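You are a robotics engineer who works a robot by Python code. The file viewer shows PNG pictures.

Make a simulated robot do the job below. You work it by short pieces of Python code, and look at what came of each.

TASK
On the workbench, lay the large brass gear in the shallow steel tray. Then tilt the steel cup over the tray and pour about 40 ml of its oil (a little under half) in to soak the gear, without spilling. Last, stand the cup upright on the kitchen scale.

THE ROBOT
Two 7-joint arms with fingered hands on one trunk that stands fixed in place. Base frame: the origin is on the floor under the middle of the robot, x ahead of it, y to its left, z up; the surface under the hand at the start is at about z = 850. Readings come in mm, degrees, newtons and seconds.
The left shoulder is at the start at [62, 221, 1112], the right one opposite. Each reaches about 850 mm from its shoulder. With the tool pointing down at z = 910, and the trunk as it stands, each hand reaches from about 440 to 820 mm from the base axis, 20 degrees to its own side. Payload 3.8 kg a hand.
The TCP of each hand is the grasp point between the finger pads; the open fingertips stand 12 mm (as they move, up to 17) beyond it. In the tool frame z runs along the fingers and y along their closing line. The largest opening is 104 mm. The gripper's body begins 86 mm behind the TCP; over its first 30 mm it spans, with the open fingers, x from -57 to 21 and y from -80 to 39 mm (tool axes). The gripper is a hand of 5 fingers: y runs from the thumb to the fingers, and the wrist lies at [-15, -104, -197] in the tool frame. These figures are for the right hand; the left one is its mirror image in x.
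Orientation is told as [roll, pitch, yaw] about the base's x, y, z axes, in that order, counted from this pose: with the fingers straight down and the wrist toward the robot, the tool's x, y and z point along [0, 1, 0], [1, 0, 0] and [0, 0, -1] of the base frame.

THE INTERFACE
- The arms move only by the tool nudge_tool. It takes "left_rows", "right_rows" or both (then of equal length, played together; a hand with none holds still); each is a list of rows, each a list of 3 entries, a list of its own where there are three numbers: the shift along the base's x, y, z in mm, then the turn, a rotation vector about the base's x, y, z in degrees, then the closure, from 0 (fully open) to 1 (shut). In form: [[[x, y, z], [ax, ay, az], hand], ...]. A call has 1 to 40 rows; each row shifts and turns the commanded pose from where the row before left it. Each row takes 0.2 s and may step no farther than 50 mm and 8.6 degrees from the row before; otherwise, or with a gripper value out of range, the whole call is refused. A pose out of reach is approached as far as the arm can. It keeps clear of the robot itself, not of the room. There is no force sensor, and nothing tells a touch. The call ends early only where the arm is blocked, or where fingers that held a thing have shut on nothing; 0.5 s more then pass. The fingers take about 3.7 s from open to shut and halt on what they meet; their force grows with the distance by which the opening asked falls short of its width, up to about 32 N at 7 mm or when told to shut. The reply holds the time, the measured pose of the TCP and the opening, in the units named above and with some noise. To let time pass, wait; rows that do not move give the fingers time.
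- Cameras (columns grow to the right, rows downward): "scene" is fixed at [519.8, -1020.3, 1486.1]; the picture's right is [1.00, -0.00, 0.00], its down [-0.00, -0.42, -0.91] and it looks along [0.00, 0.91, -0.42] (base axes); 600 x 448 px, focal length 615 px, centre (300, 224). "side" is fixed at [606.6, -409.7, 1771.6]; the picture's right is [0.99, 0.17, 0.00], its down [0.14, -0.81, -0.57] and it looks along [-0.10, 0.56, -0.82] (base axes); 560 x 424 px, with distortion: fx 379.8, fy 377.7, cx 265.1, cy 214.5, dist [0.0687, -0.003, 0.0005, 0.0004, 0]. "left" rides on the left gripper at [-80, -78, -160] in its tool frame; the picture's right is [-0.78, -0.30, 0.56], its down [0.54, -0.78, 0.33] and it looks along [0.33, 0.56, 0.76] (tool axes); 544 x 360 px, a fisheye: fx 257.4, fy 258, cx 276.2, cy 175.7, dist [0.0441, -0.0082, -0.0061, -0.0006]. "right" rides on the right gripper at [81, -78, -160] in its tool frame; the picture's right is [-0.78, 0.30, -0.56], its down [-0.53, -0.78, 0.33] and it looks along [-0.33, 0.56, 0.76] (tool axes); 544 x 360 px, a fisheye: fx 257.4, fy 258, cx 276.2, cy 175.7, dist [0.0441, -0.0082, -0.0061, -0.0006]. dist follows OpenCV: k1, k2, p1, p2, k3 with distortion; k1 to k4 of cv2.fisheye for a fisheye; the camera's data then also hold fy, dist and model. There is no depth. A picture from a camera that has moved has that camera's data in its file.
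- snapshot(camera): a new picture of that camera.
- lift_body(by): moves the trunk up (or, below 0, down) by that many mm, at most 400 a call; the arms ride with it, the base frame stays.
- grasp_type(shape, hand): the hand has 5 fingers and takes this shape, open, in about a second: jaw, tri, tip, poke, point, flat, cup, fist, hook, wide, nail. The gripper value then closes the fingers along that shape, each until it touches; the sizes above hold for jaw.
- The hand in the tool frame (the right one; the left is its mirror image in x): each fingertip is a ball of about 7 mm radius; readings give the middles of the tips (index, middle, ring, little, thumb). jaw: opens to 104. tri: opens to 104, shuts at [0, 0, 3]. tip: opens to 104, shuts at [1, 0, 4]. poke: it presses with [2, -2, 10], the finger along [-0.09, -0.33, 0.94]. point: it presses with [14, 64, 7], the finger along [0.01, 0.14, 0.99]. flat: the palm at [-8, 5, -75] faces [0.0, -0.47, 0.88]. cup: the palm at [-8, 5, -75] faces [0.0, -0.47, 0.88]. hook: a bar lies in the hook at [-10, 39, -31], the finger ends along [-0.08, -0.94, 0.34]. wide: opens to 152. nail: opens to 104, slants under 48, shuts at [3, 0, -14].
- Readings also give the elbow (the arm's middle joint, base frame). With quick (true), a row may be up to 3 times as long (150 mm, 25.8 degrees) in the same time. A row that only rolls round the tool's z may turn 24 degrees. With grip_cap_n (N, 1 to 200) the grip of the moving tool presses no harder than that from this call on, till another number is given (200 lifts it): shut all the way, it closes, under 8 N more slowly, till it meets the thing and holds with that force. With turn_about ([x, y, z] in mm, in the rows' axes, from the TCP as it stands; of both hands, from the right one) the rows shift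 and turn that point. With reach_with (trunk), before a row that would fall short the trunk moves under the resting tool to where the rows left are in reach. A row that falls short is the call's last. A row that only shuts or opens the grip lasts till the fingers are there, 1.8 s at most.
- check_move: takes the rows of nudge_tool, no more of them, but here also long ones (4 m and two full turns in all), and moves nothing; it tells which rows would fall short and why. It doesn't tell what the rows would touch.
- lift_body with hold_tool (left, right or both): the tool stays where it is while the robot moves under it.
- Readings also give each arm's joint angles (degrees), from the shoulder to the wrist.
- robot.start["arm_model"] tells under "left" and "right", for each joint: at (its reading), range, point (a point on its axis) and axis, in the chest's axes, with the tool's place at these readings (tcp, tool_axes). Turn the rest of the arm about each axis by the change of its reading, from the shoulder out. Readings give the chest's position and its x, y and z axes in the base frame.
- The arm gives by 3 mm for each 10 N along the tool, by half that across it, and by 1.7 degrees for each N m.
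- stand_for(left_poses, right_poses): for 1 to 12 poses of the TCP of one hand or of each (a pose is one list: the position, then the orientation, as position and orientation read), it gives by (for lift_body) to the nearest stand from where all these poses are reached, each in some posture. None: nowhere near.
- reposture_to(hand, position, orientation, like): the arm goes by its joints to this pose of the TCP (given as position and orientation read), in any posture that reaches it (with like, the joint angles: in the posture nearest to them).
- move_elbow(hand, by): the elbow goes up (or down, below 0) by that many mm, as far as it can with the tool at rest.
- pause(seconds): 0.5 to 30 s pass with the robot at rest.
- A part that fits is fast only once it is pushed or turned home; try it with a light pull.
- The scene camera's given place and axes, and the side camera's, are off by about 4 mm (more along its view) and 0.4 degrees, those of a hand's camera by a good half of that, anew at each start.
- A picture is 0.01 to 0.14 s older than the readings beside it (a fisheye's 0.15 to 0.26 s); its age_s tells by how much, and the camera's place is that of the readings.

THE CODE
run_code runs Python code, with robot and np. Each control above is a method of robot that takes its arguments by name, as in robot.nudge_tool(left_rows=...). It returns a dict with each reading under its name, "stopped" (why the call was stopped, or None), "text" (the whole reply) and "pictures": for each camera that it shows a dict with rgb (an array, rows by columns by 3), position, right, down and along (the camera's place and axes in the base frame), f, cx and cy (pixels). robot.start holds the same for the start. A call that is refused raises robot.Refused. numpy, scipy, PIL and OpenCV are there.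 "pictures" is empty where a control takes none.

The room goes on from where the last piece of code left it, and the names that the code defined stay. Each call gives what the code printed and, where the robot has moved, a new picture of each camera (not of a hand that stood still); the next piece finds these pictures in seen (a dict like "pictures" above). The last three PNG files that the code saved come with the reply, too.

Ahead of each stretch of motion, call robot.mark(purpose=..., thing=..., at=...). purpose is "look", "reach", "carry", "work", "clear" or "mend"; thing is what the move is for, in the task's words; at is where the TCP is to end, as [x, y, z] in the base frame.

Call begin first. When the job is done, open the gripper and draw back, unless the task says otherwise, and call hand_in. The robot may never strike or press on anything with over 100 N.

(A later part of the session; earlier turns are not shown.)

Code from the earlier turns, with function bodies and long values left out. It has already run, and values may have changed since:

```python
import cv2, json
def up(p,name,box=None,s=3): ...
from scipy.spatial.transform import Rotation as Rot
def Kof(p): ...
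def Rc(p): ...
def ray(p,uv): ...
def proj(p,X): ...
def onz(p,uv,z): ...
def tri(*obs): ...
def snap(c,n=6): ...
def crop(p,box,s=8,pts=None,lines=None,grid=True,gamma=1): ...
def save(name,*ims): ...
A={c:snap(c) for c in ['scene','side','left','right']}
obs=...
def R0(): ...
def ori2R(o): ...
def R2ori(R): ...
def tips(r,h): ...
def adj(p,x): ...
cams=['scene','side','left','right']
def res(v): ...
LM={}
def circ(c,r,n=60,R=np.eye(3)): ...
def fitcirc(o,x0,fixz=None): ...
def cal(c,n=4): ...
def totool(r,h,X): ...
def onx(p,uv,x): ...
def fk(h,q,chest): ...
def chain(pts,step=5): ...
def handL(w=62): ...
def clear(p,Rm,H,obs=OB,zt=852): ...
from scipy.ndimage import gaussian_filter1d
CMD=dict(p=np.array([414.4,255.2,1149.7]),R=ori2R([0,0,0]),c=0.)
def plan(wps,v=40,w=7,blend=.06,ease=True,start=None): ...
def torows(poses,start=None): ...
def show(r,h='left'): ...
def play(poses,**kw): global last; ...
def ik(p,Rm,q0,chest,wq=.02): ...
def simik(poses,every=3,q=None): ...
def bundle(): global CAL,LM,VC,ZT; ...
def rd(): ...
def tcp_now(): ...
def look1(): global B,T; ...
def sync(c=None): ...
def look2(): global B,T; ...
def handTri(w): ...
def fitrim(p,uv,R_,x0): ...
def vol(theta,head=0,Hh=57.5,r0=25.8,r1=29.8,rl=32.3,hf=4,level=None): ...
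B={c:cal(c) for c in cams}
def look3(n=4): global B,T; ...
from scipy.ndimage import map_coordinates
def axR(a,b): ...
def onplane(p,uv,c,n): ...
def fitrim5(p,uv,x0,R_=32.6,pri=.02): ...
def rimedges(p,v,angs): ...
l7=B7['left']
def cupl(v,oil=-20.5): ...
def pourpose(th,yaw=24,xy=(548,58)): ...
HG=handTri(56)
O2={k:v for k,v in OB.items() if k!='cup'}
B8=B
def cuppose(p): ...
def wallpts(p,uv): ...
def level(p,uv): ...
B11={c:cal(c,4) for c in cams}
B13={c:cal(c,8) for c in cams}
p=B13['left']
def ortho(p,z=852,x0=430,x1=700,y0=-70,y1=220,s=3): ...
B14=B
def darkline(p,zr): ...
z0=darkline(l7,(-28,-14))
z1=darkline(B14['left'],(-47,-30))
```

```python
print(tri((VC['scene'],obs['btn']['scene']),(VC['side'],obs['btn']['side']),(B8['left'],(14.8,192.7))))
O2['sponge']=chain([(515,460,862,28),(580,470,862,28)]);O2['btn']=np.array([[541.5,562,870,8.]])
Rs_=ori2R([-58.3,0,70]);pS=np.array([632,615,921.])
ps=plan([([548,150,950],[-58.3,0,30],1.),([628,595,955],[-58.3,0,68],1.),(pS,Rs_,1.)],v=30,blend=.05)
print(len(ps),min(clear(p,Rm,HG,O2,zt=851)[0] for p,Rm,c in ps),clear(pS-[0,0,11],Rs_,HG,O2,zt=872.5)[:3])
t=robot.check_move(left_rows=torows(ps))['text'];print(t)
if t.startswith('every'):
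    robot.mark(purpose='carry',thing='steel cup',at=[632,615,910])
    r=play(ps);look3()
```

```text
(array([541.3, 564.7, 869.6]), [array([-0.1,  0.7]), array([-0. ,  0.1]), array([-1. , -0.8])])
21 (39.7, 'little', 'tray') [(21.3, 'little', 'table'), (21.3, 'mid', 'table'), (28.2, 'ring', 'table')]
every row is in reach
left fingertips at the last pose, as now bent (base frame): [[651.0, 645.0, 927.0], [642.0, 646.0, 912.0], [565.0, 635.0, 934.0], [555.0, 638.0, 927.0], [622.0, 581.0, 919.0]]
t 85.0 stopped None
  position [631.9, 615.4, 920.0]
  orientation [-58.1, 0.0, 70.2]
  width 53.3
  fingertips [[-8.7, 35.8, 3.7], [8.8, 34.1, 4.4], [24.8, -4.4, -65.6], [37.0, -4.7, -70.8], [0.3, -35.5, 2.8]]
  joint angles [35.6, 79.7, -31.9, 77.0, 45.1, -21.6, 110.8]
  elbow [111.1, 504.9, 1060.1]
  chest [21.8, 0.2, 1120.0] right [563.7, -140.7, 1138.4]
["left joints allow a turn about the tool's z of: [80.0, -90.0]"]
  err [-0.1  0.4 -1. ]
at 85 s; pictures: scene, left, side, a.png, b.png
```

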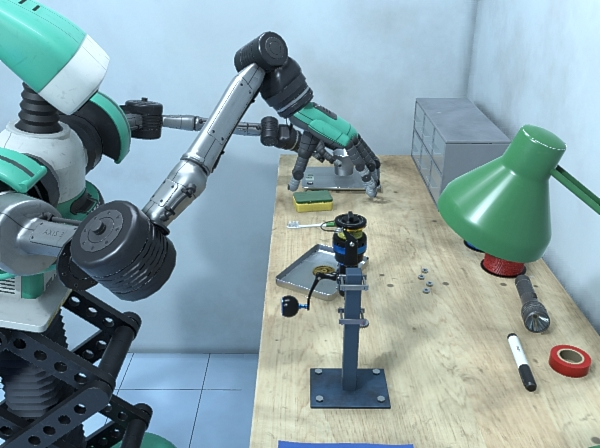

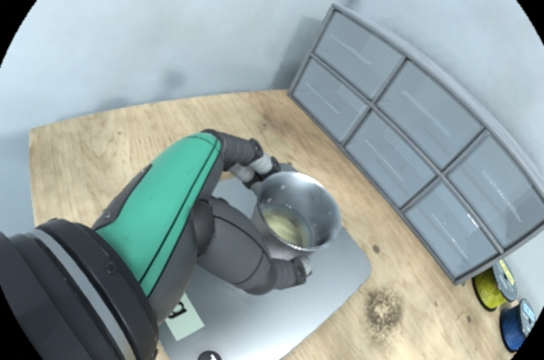

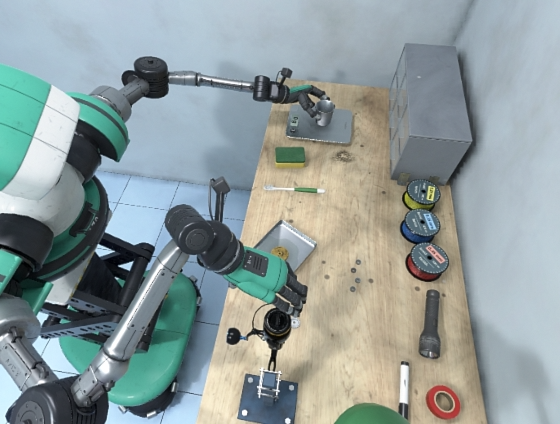

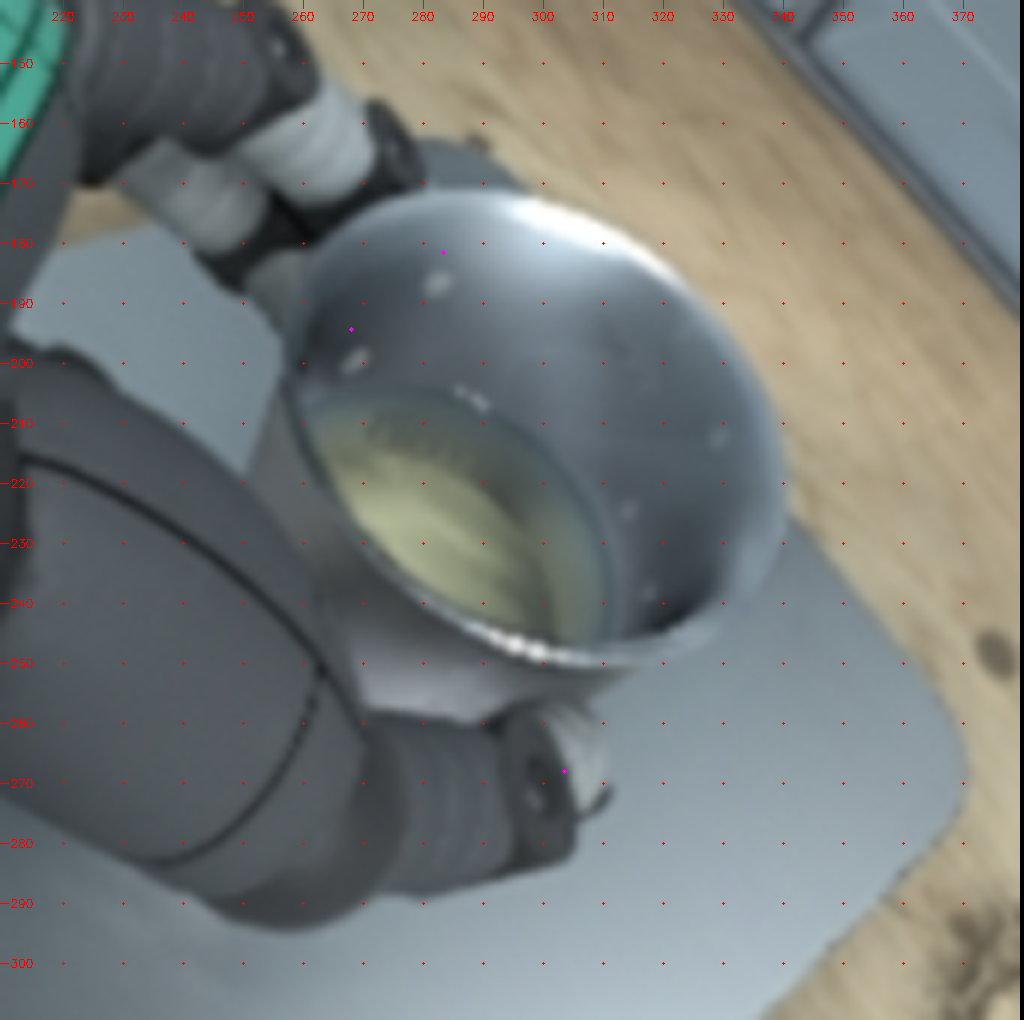

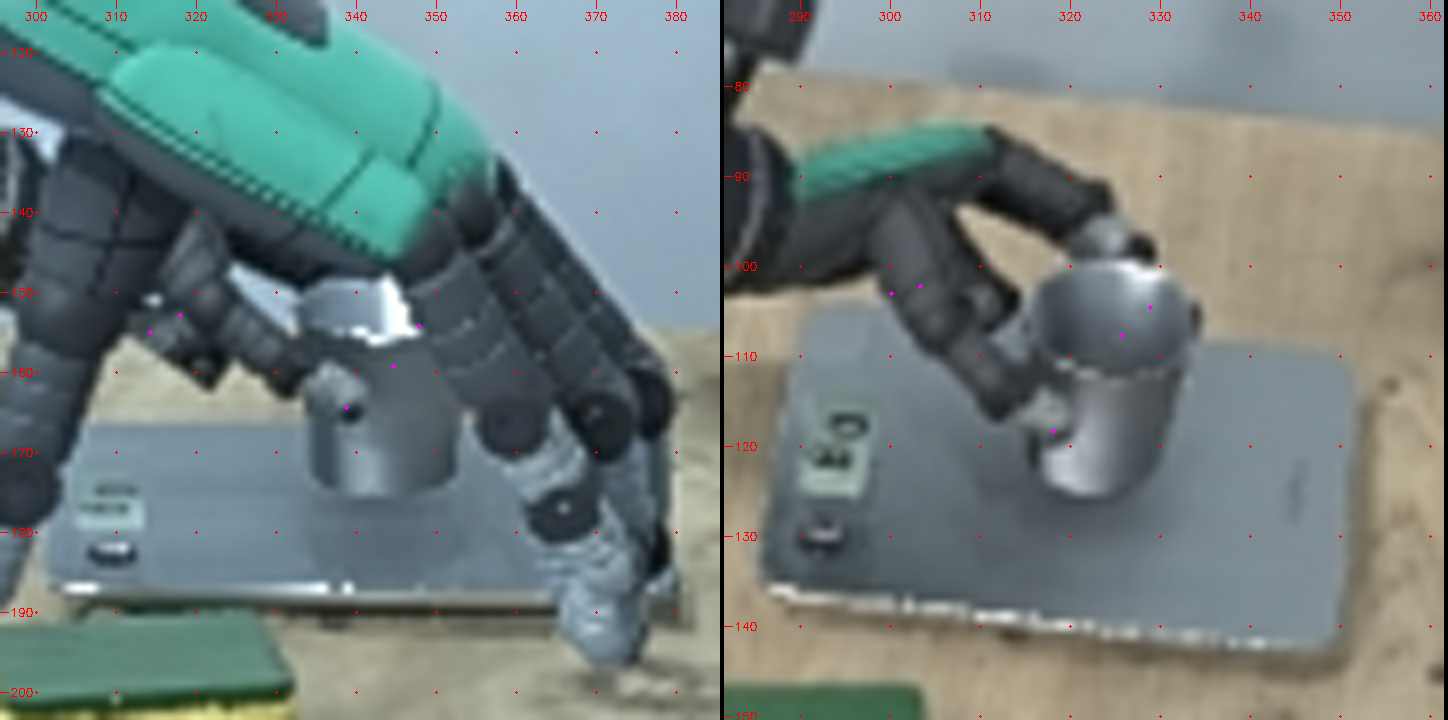

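```python
print(tri((B['left'],(204.5,326)),(B['side'],(296.6,125.8)),(B['scene'],(313.5,179.6))))
p0=CMD['p'].copy()
r=play([(p0-[0,0,z],Rs_,1.) for z in (3,6.5,9,11,12.5)]);look3()
```

```text
(array([552.8, 586.5, 871. ]), [array([ 1. , -0.9]), array([-0.3,  0. ]), array([-0.,  0.])])
t 86.2 stopped None
  position [630.8, 616.6, 907.9]
  orientation [-58.2, 0.0, 69.7]
  width 53.3
  fingertips [[-8.7, 35.8, 3.7], [8.8, 34.1, 4.4], [24.8, -4.4, -65.6], [37.0, -4.7, -70.8], [0.3, -35.5, 2.8]]
  joint angles [34.9, 78.8, -32.1, 75.9, 44.6, -20.0, 110.6]
  elbow [116.3, 503.1, 1055.7]
  chest [21.7, 0.2, 1120.0] right [563.7, -140.6, 1138.5]
["left joints allow a turn about the tool's z of: [80.0, -90.0]"]
  err [-1.2  1.6 -0.6]
at 86 s; pictures: scene, left, side, a.png, b.png
```

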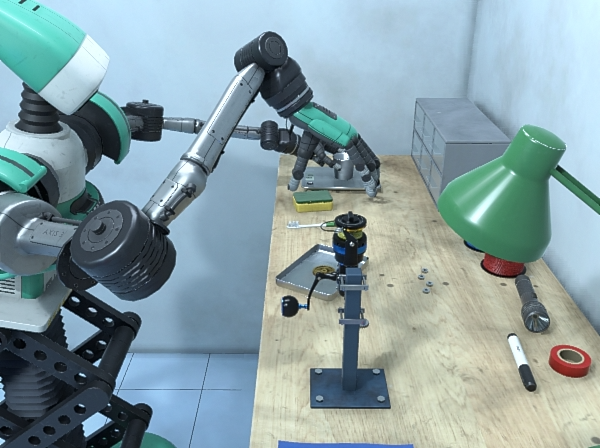

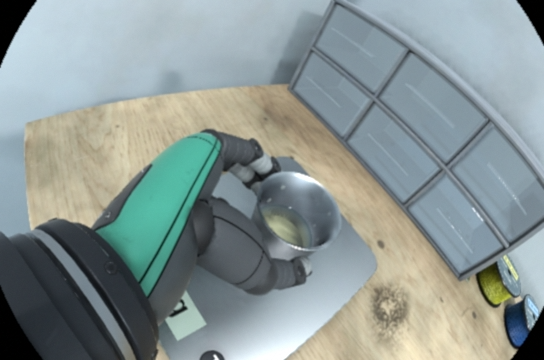

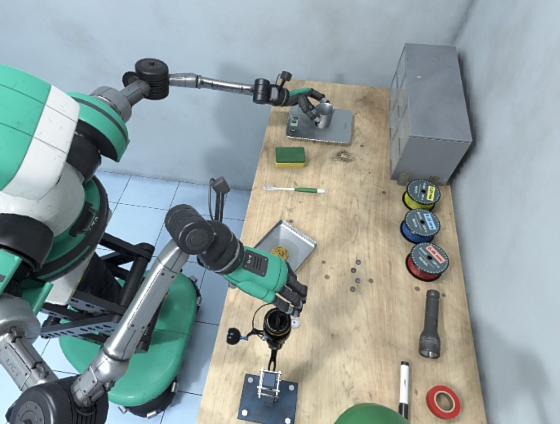

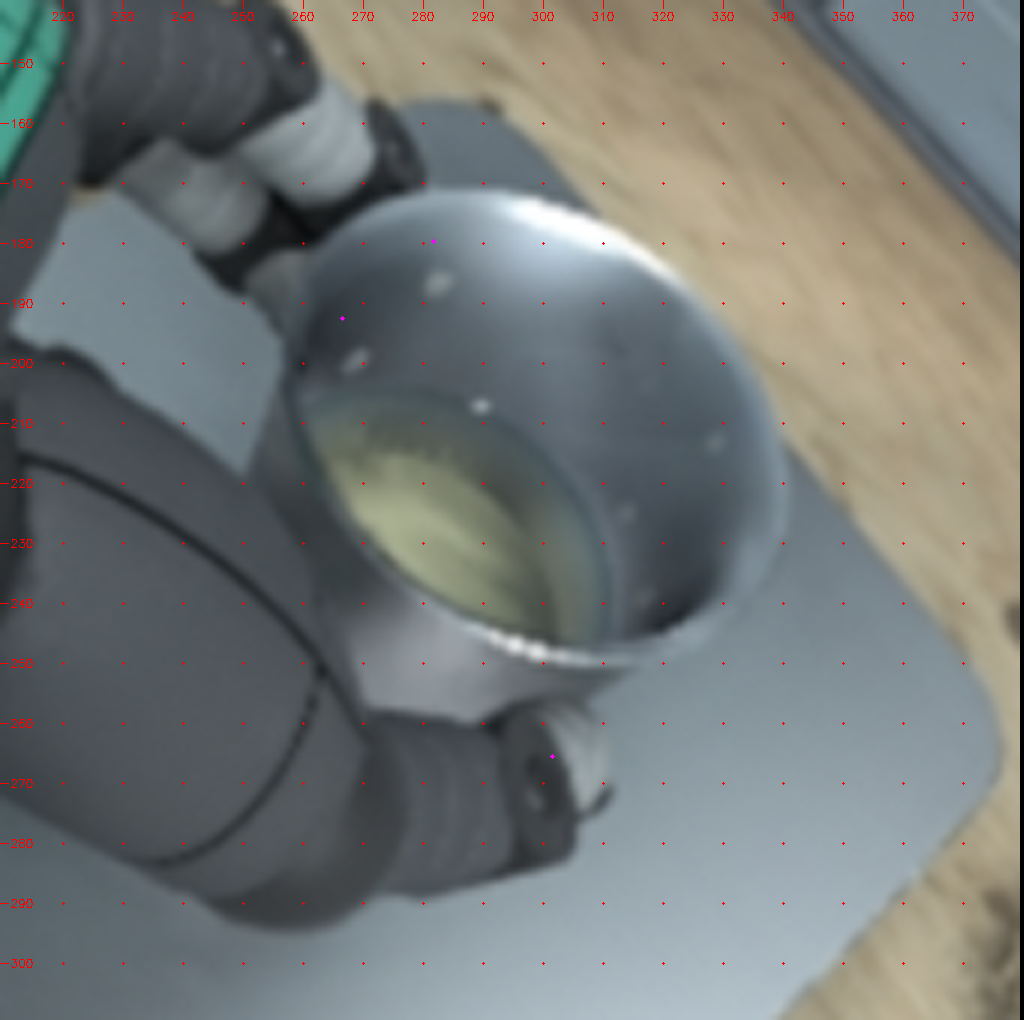

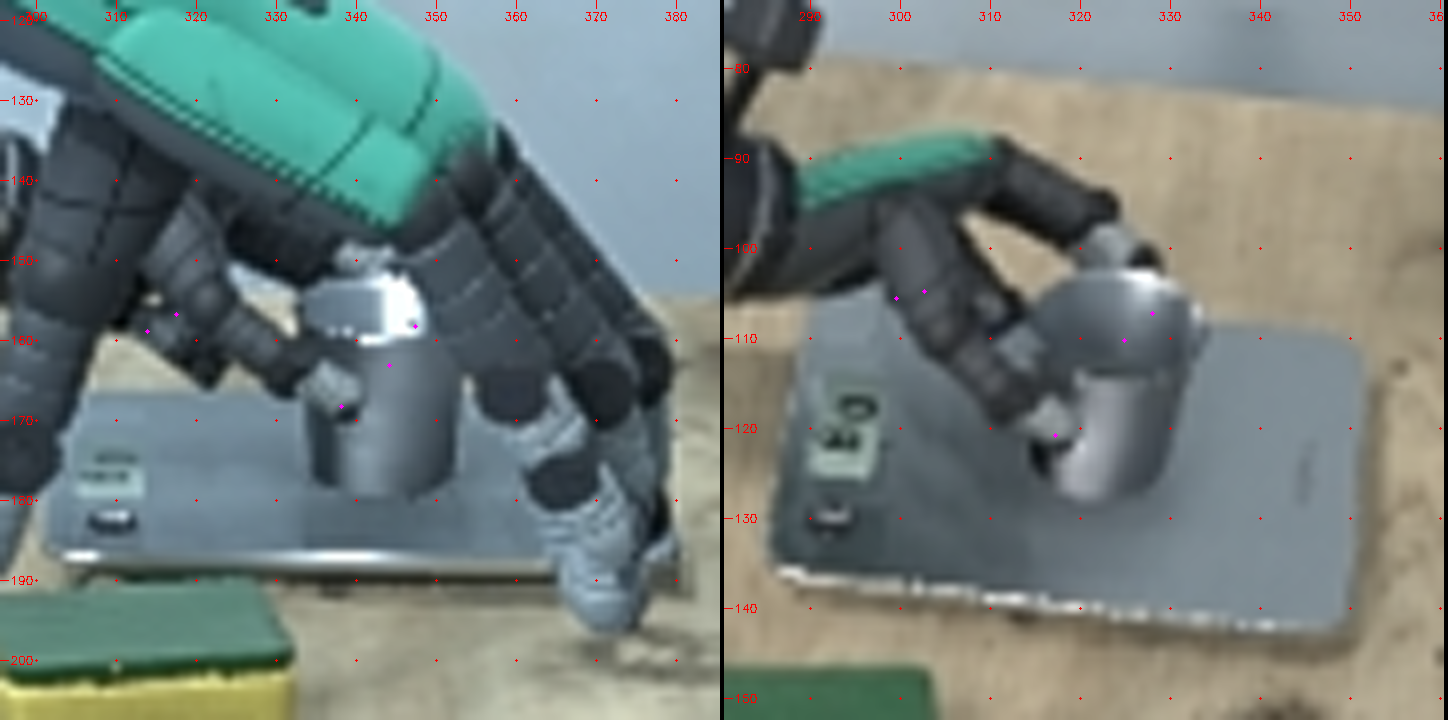

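```python
p0=CMD['p'].copy()
r=play([(p0-[0,0,z],Rs_,1.) for z in (1.2,2.2,2.2)]);look3()
```

```text
t 86.9 stopped None
  position [631.3, 615.8, 906.6]
  orientation [-58.2, -0.1, 69.7]
  width 53.3
  fingertips [[-8.7, 35.8, 3.7], [8.8, 34.1, 4.4], [24.8, -4.4, -65.6], [37.0, -4.7, -70.8], [0.3, -35.5, 2.8]]
  joint angles [34.4, 78.8, -31.9, 76.1, 43.9, -19.8, 111.3]
  elbow [114.9, 506.0, 1055.0]
  chest [21.5, 0.0, 1120.0] right [563.5, -140.8, 1138.6]
["left joints allow a turn about the tool's z of: [80.0, -90.0]"]
  err [-0.7  0.8  0.3]
at 87 s; pictures: scene, side, a.png, b.png
```

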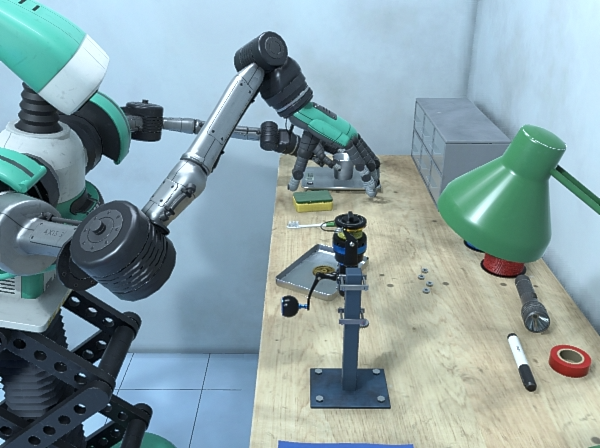

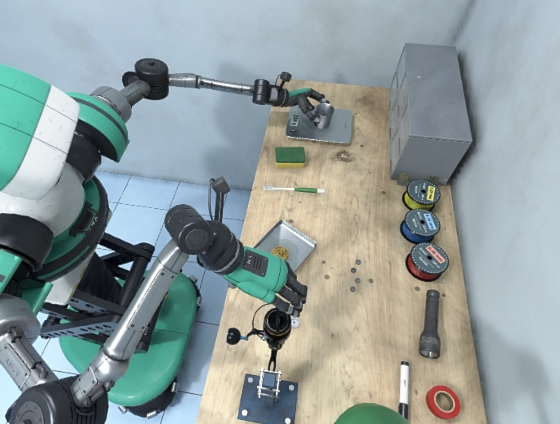

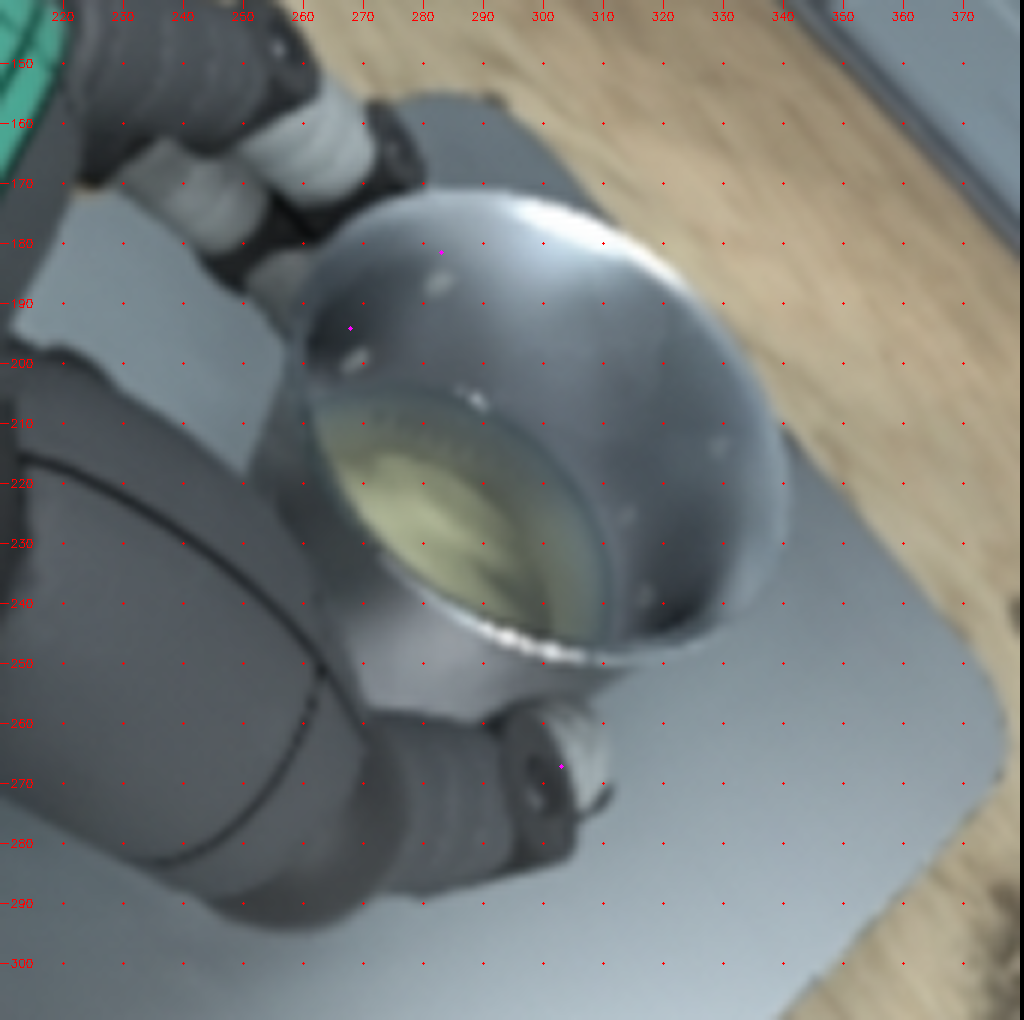

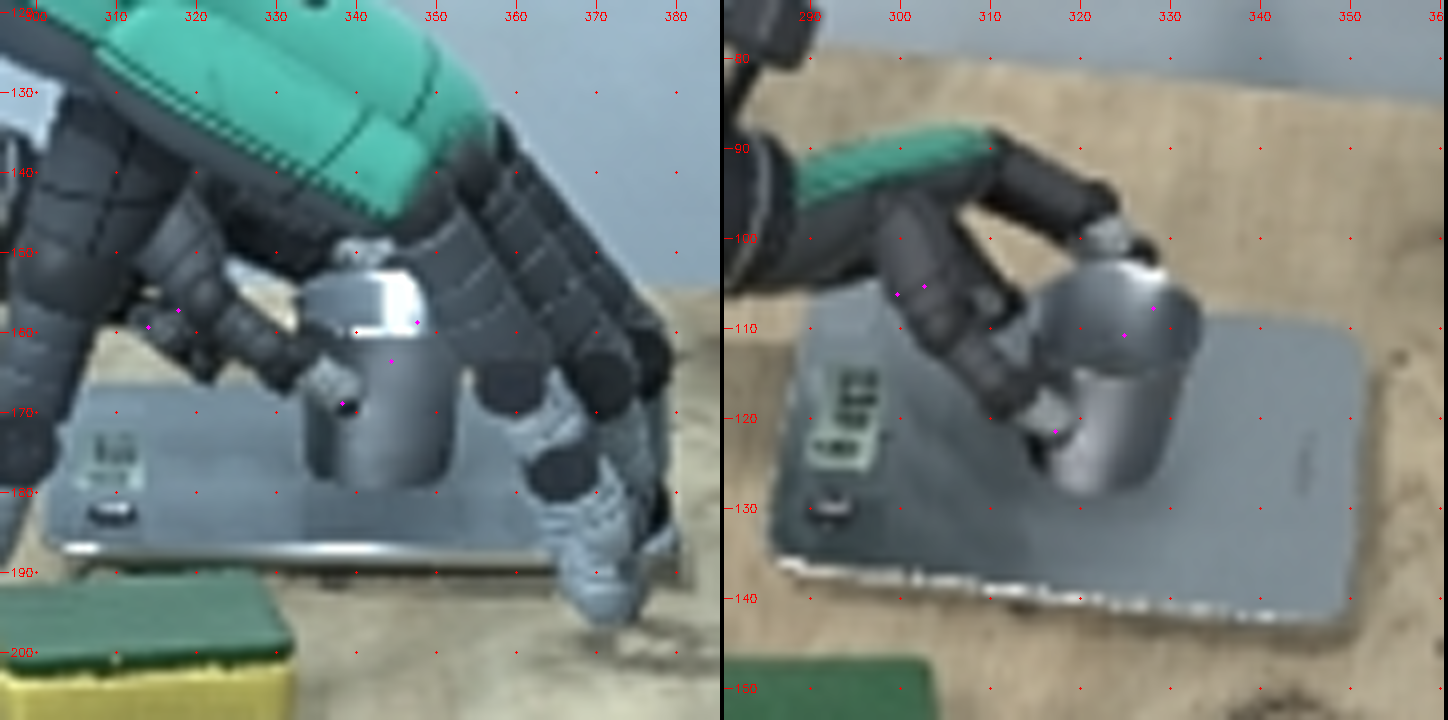

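```python
p0=CMD['p'].copy();bk=Rot.from_euler('z',70,degrees=True).apply([0,1,0])
pe=p0+135*bk+[0,-30,85]
robot.mark(purpose='clear',thing='steel cup',at=[float(x) for x in pe])
r=play([(p0,Rs_,.2)])
if r['left_width']>76:
    ps=plan([(p0+55*bk+[0,0,18],Rs_,.05),(pe,ori2R([-50,0,62]),0.)],v=26)
    r=play(ps)
B={c:cal(c,4) for c in cams}
save('a.png',crop(B['side'],(200,70,470,424),3,grid=False),crop(A['side'],(200,70,470,424),3,grid=False))
save('b.png',crop(B['right'],(0,90,260,320),4,grid=False))
save('c.png',crop(B['scene'],(270,140,400,410),4,grid=False),crop(A['scene'],(270,140,400,410),4,grid=False))
```

```text
t 88.6 stopped None
  position [630.8, 616.0, 905.7]
  orientation [-58.1, 0.0, 69.7]
  width 81.4
  fingertips [[-8.1, 47.7, 3.6], [8.9, 47.6, 3.8], [24.4, -7.0, -55.9], [37.5, -8.5, -63.3], [-0.6, -49.8, 2.7]]
  joint angles [34.5, 78.6, -32.0, 75.9, 43.9, -19.8, 111.2]
  elbow [113.5, 503.1, 1051.2]
  chest [21.7, 0.1, 1120.0] right [563.6, -140.7, 1138.6]
["left joints allow a turn about the tool's z of: [80.0, -90.0]"]
  err [-1.2  1.  -0.6]
t 90.8 stopped None
  position [503.5, 633.2, 989.2]
  orientation [-50.1, -0.2, 62.2]
  width 102.8
  fingertips [[-8.2, 57.0, 2.5], [9.7, 58.5, 3.2], [24.4, -7.0, -55.9], [37.4, -8.6, -61.8], [-0.4, -59.6, 1.3]]
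  joint angles [19.8, 124.2, -46.7, 93.9, 39.9, 6.6, 146.8]
  elbow [57.6, 477.0, 1259.4]
  chest [21.7, 0.1, 1120.0] right [563.6, -140.8, 1138.5]
["left joints allow a turn about the tool's z of: [100.0, -20.0]"]
  err [-1.6  2.  -2.1]
at 91 s; pictures: scene, left, side, a.png, b.png, c.png
```

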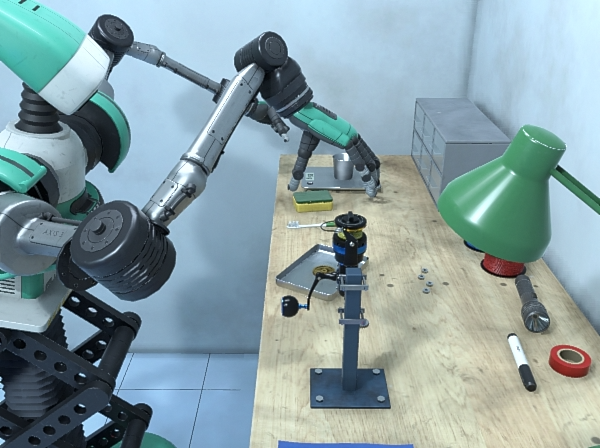

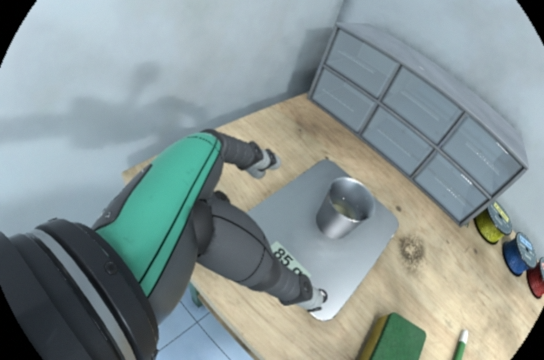

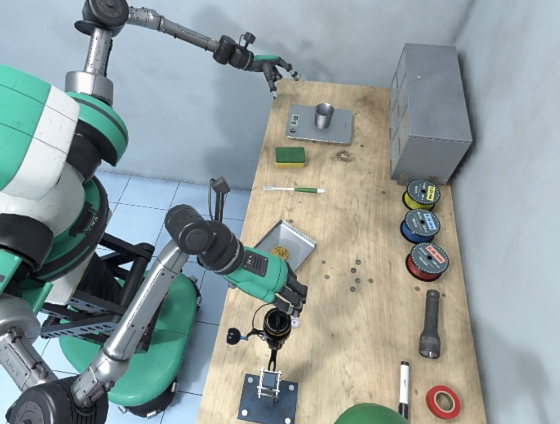

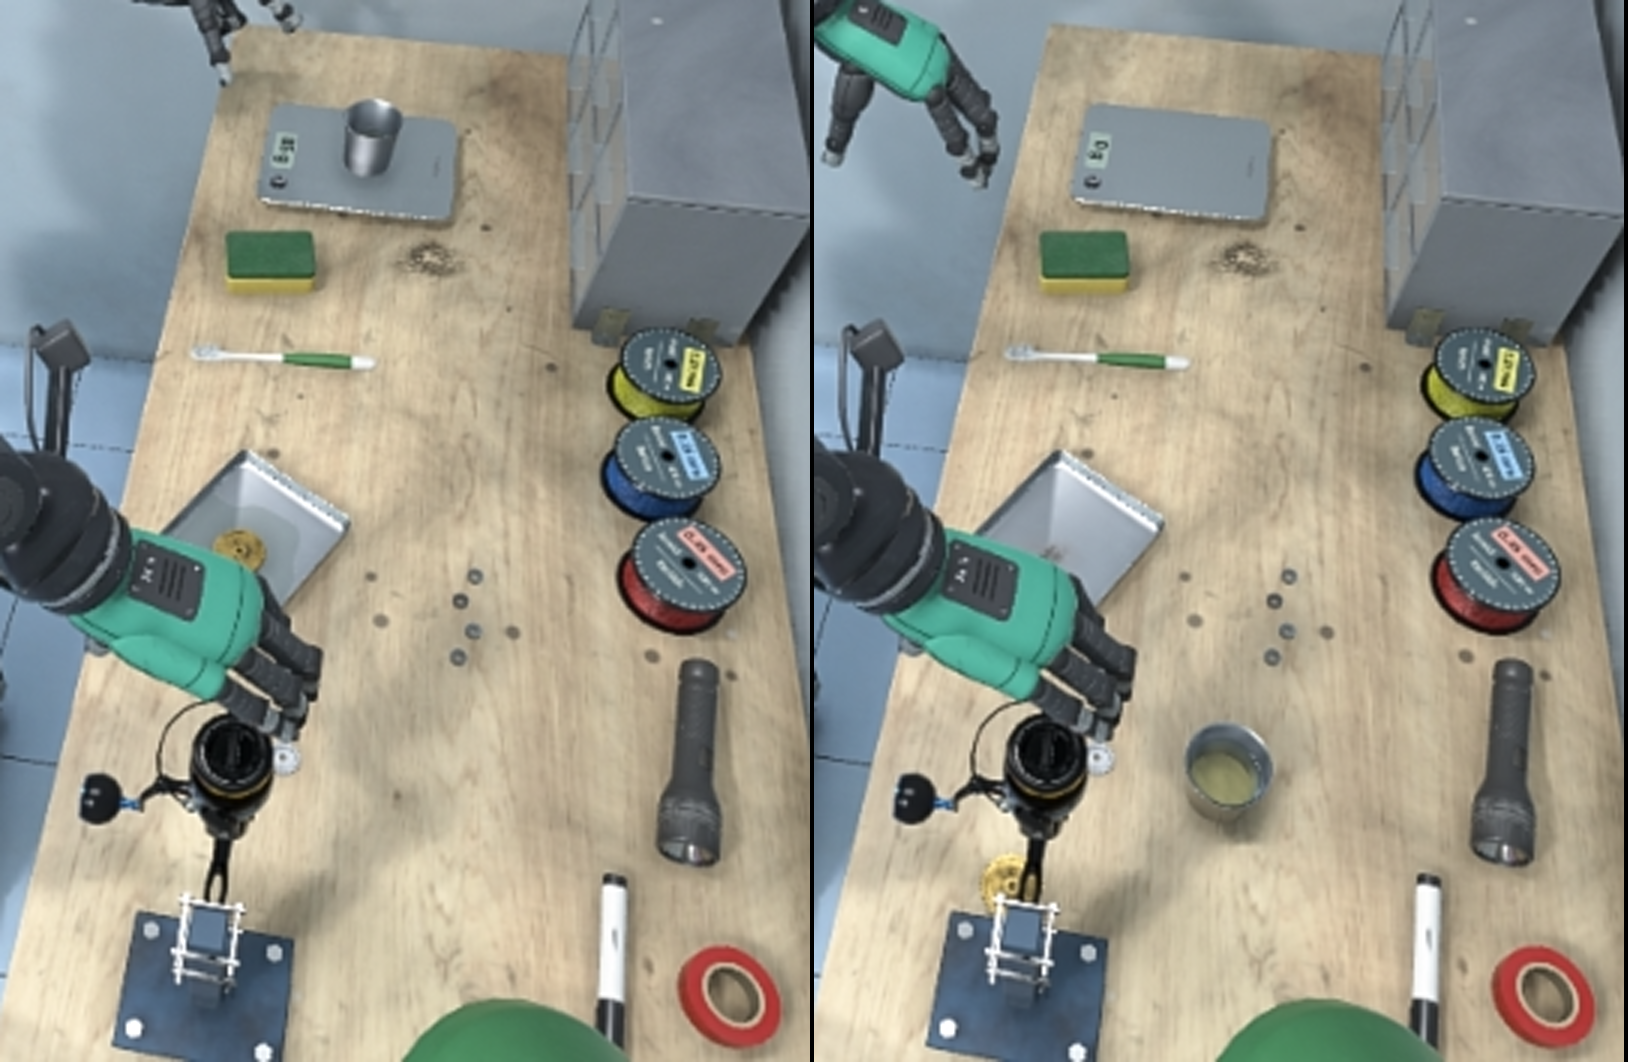

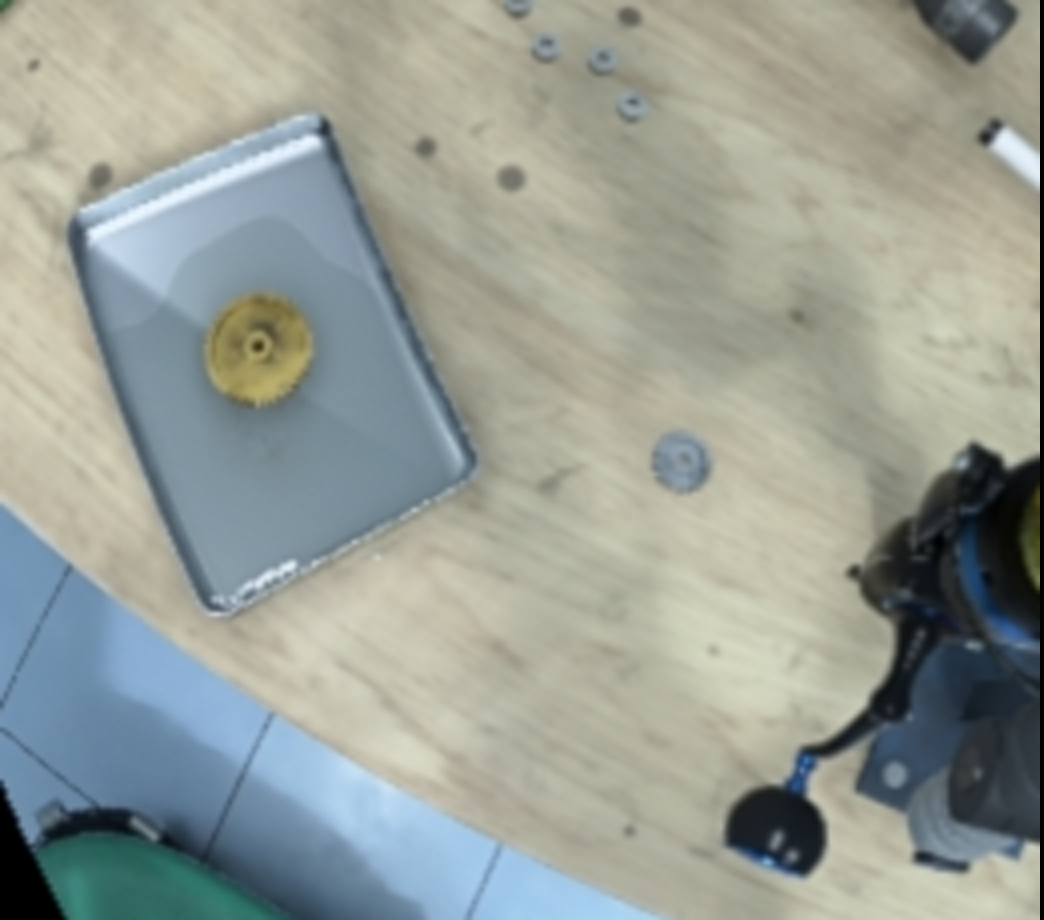

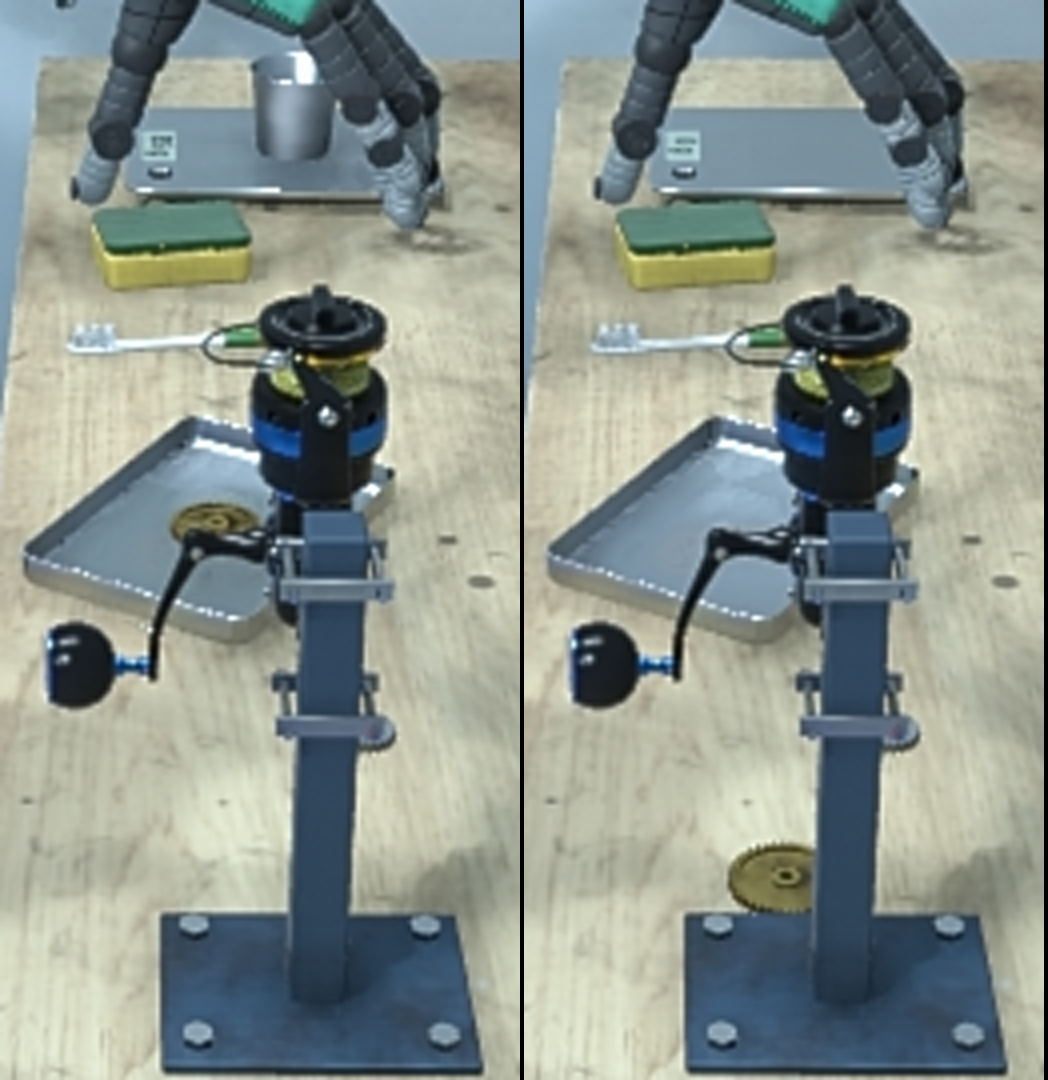

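Request:
hand_in()

```text
Handed in.
```

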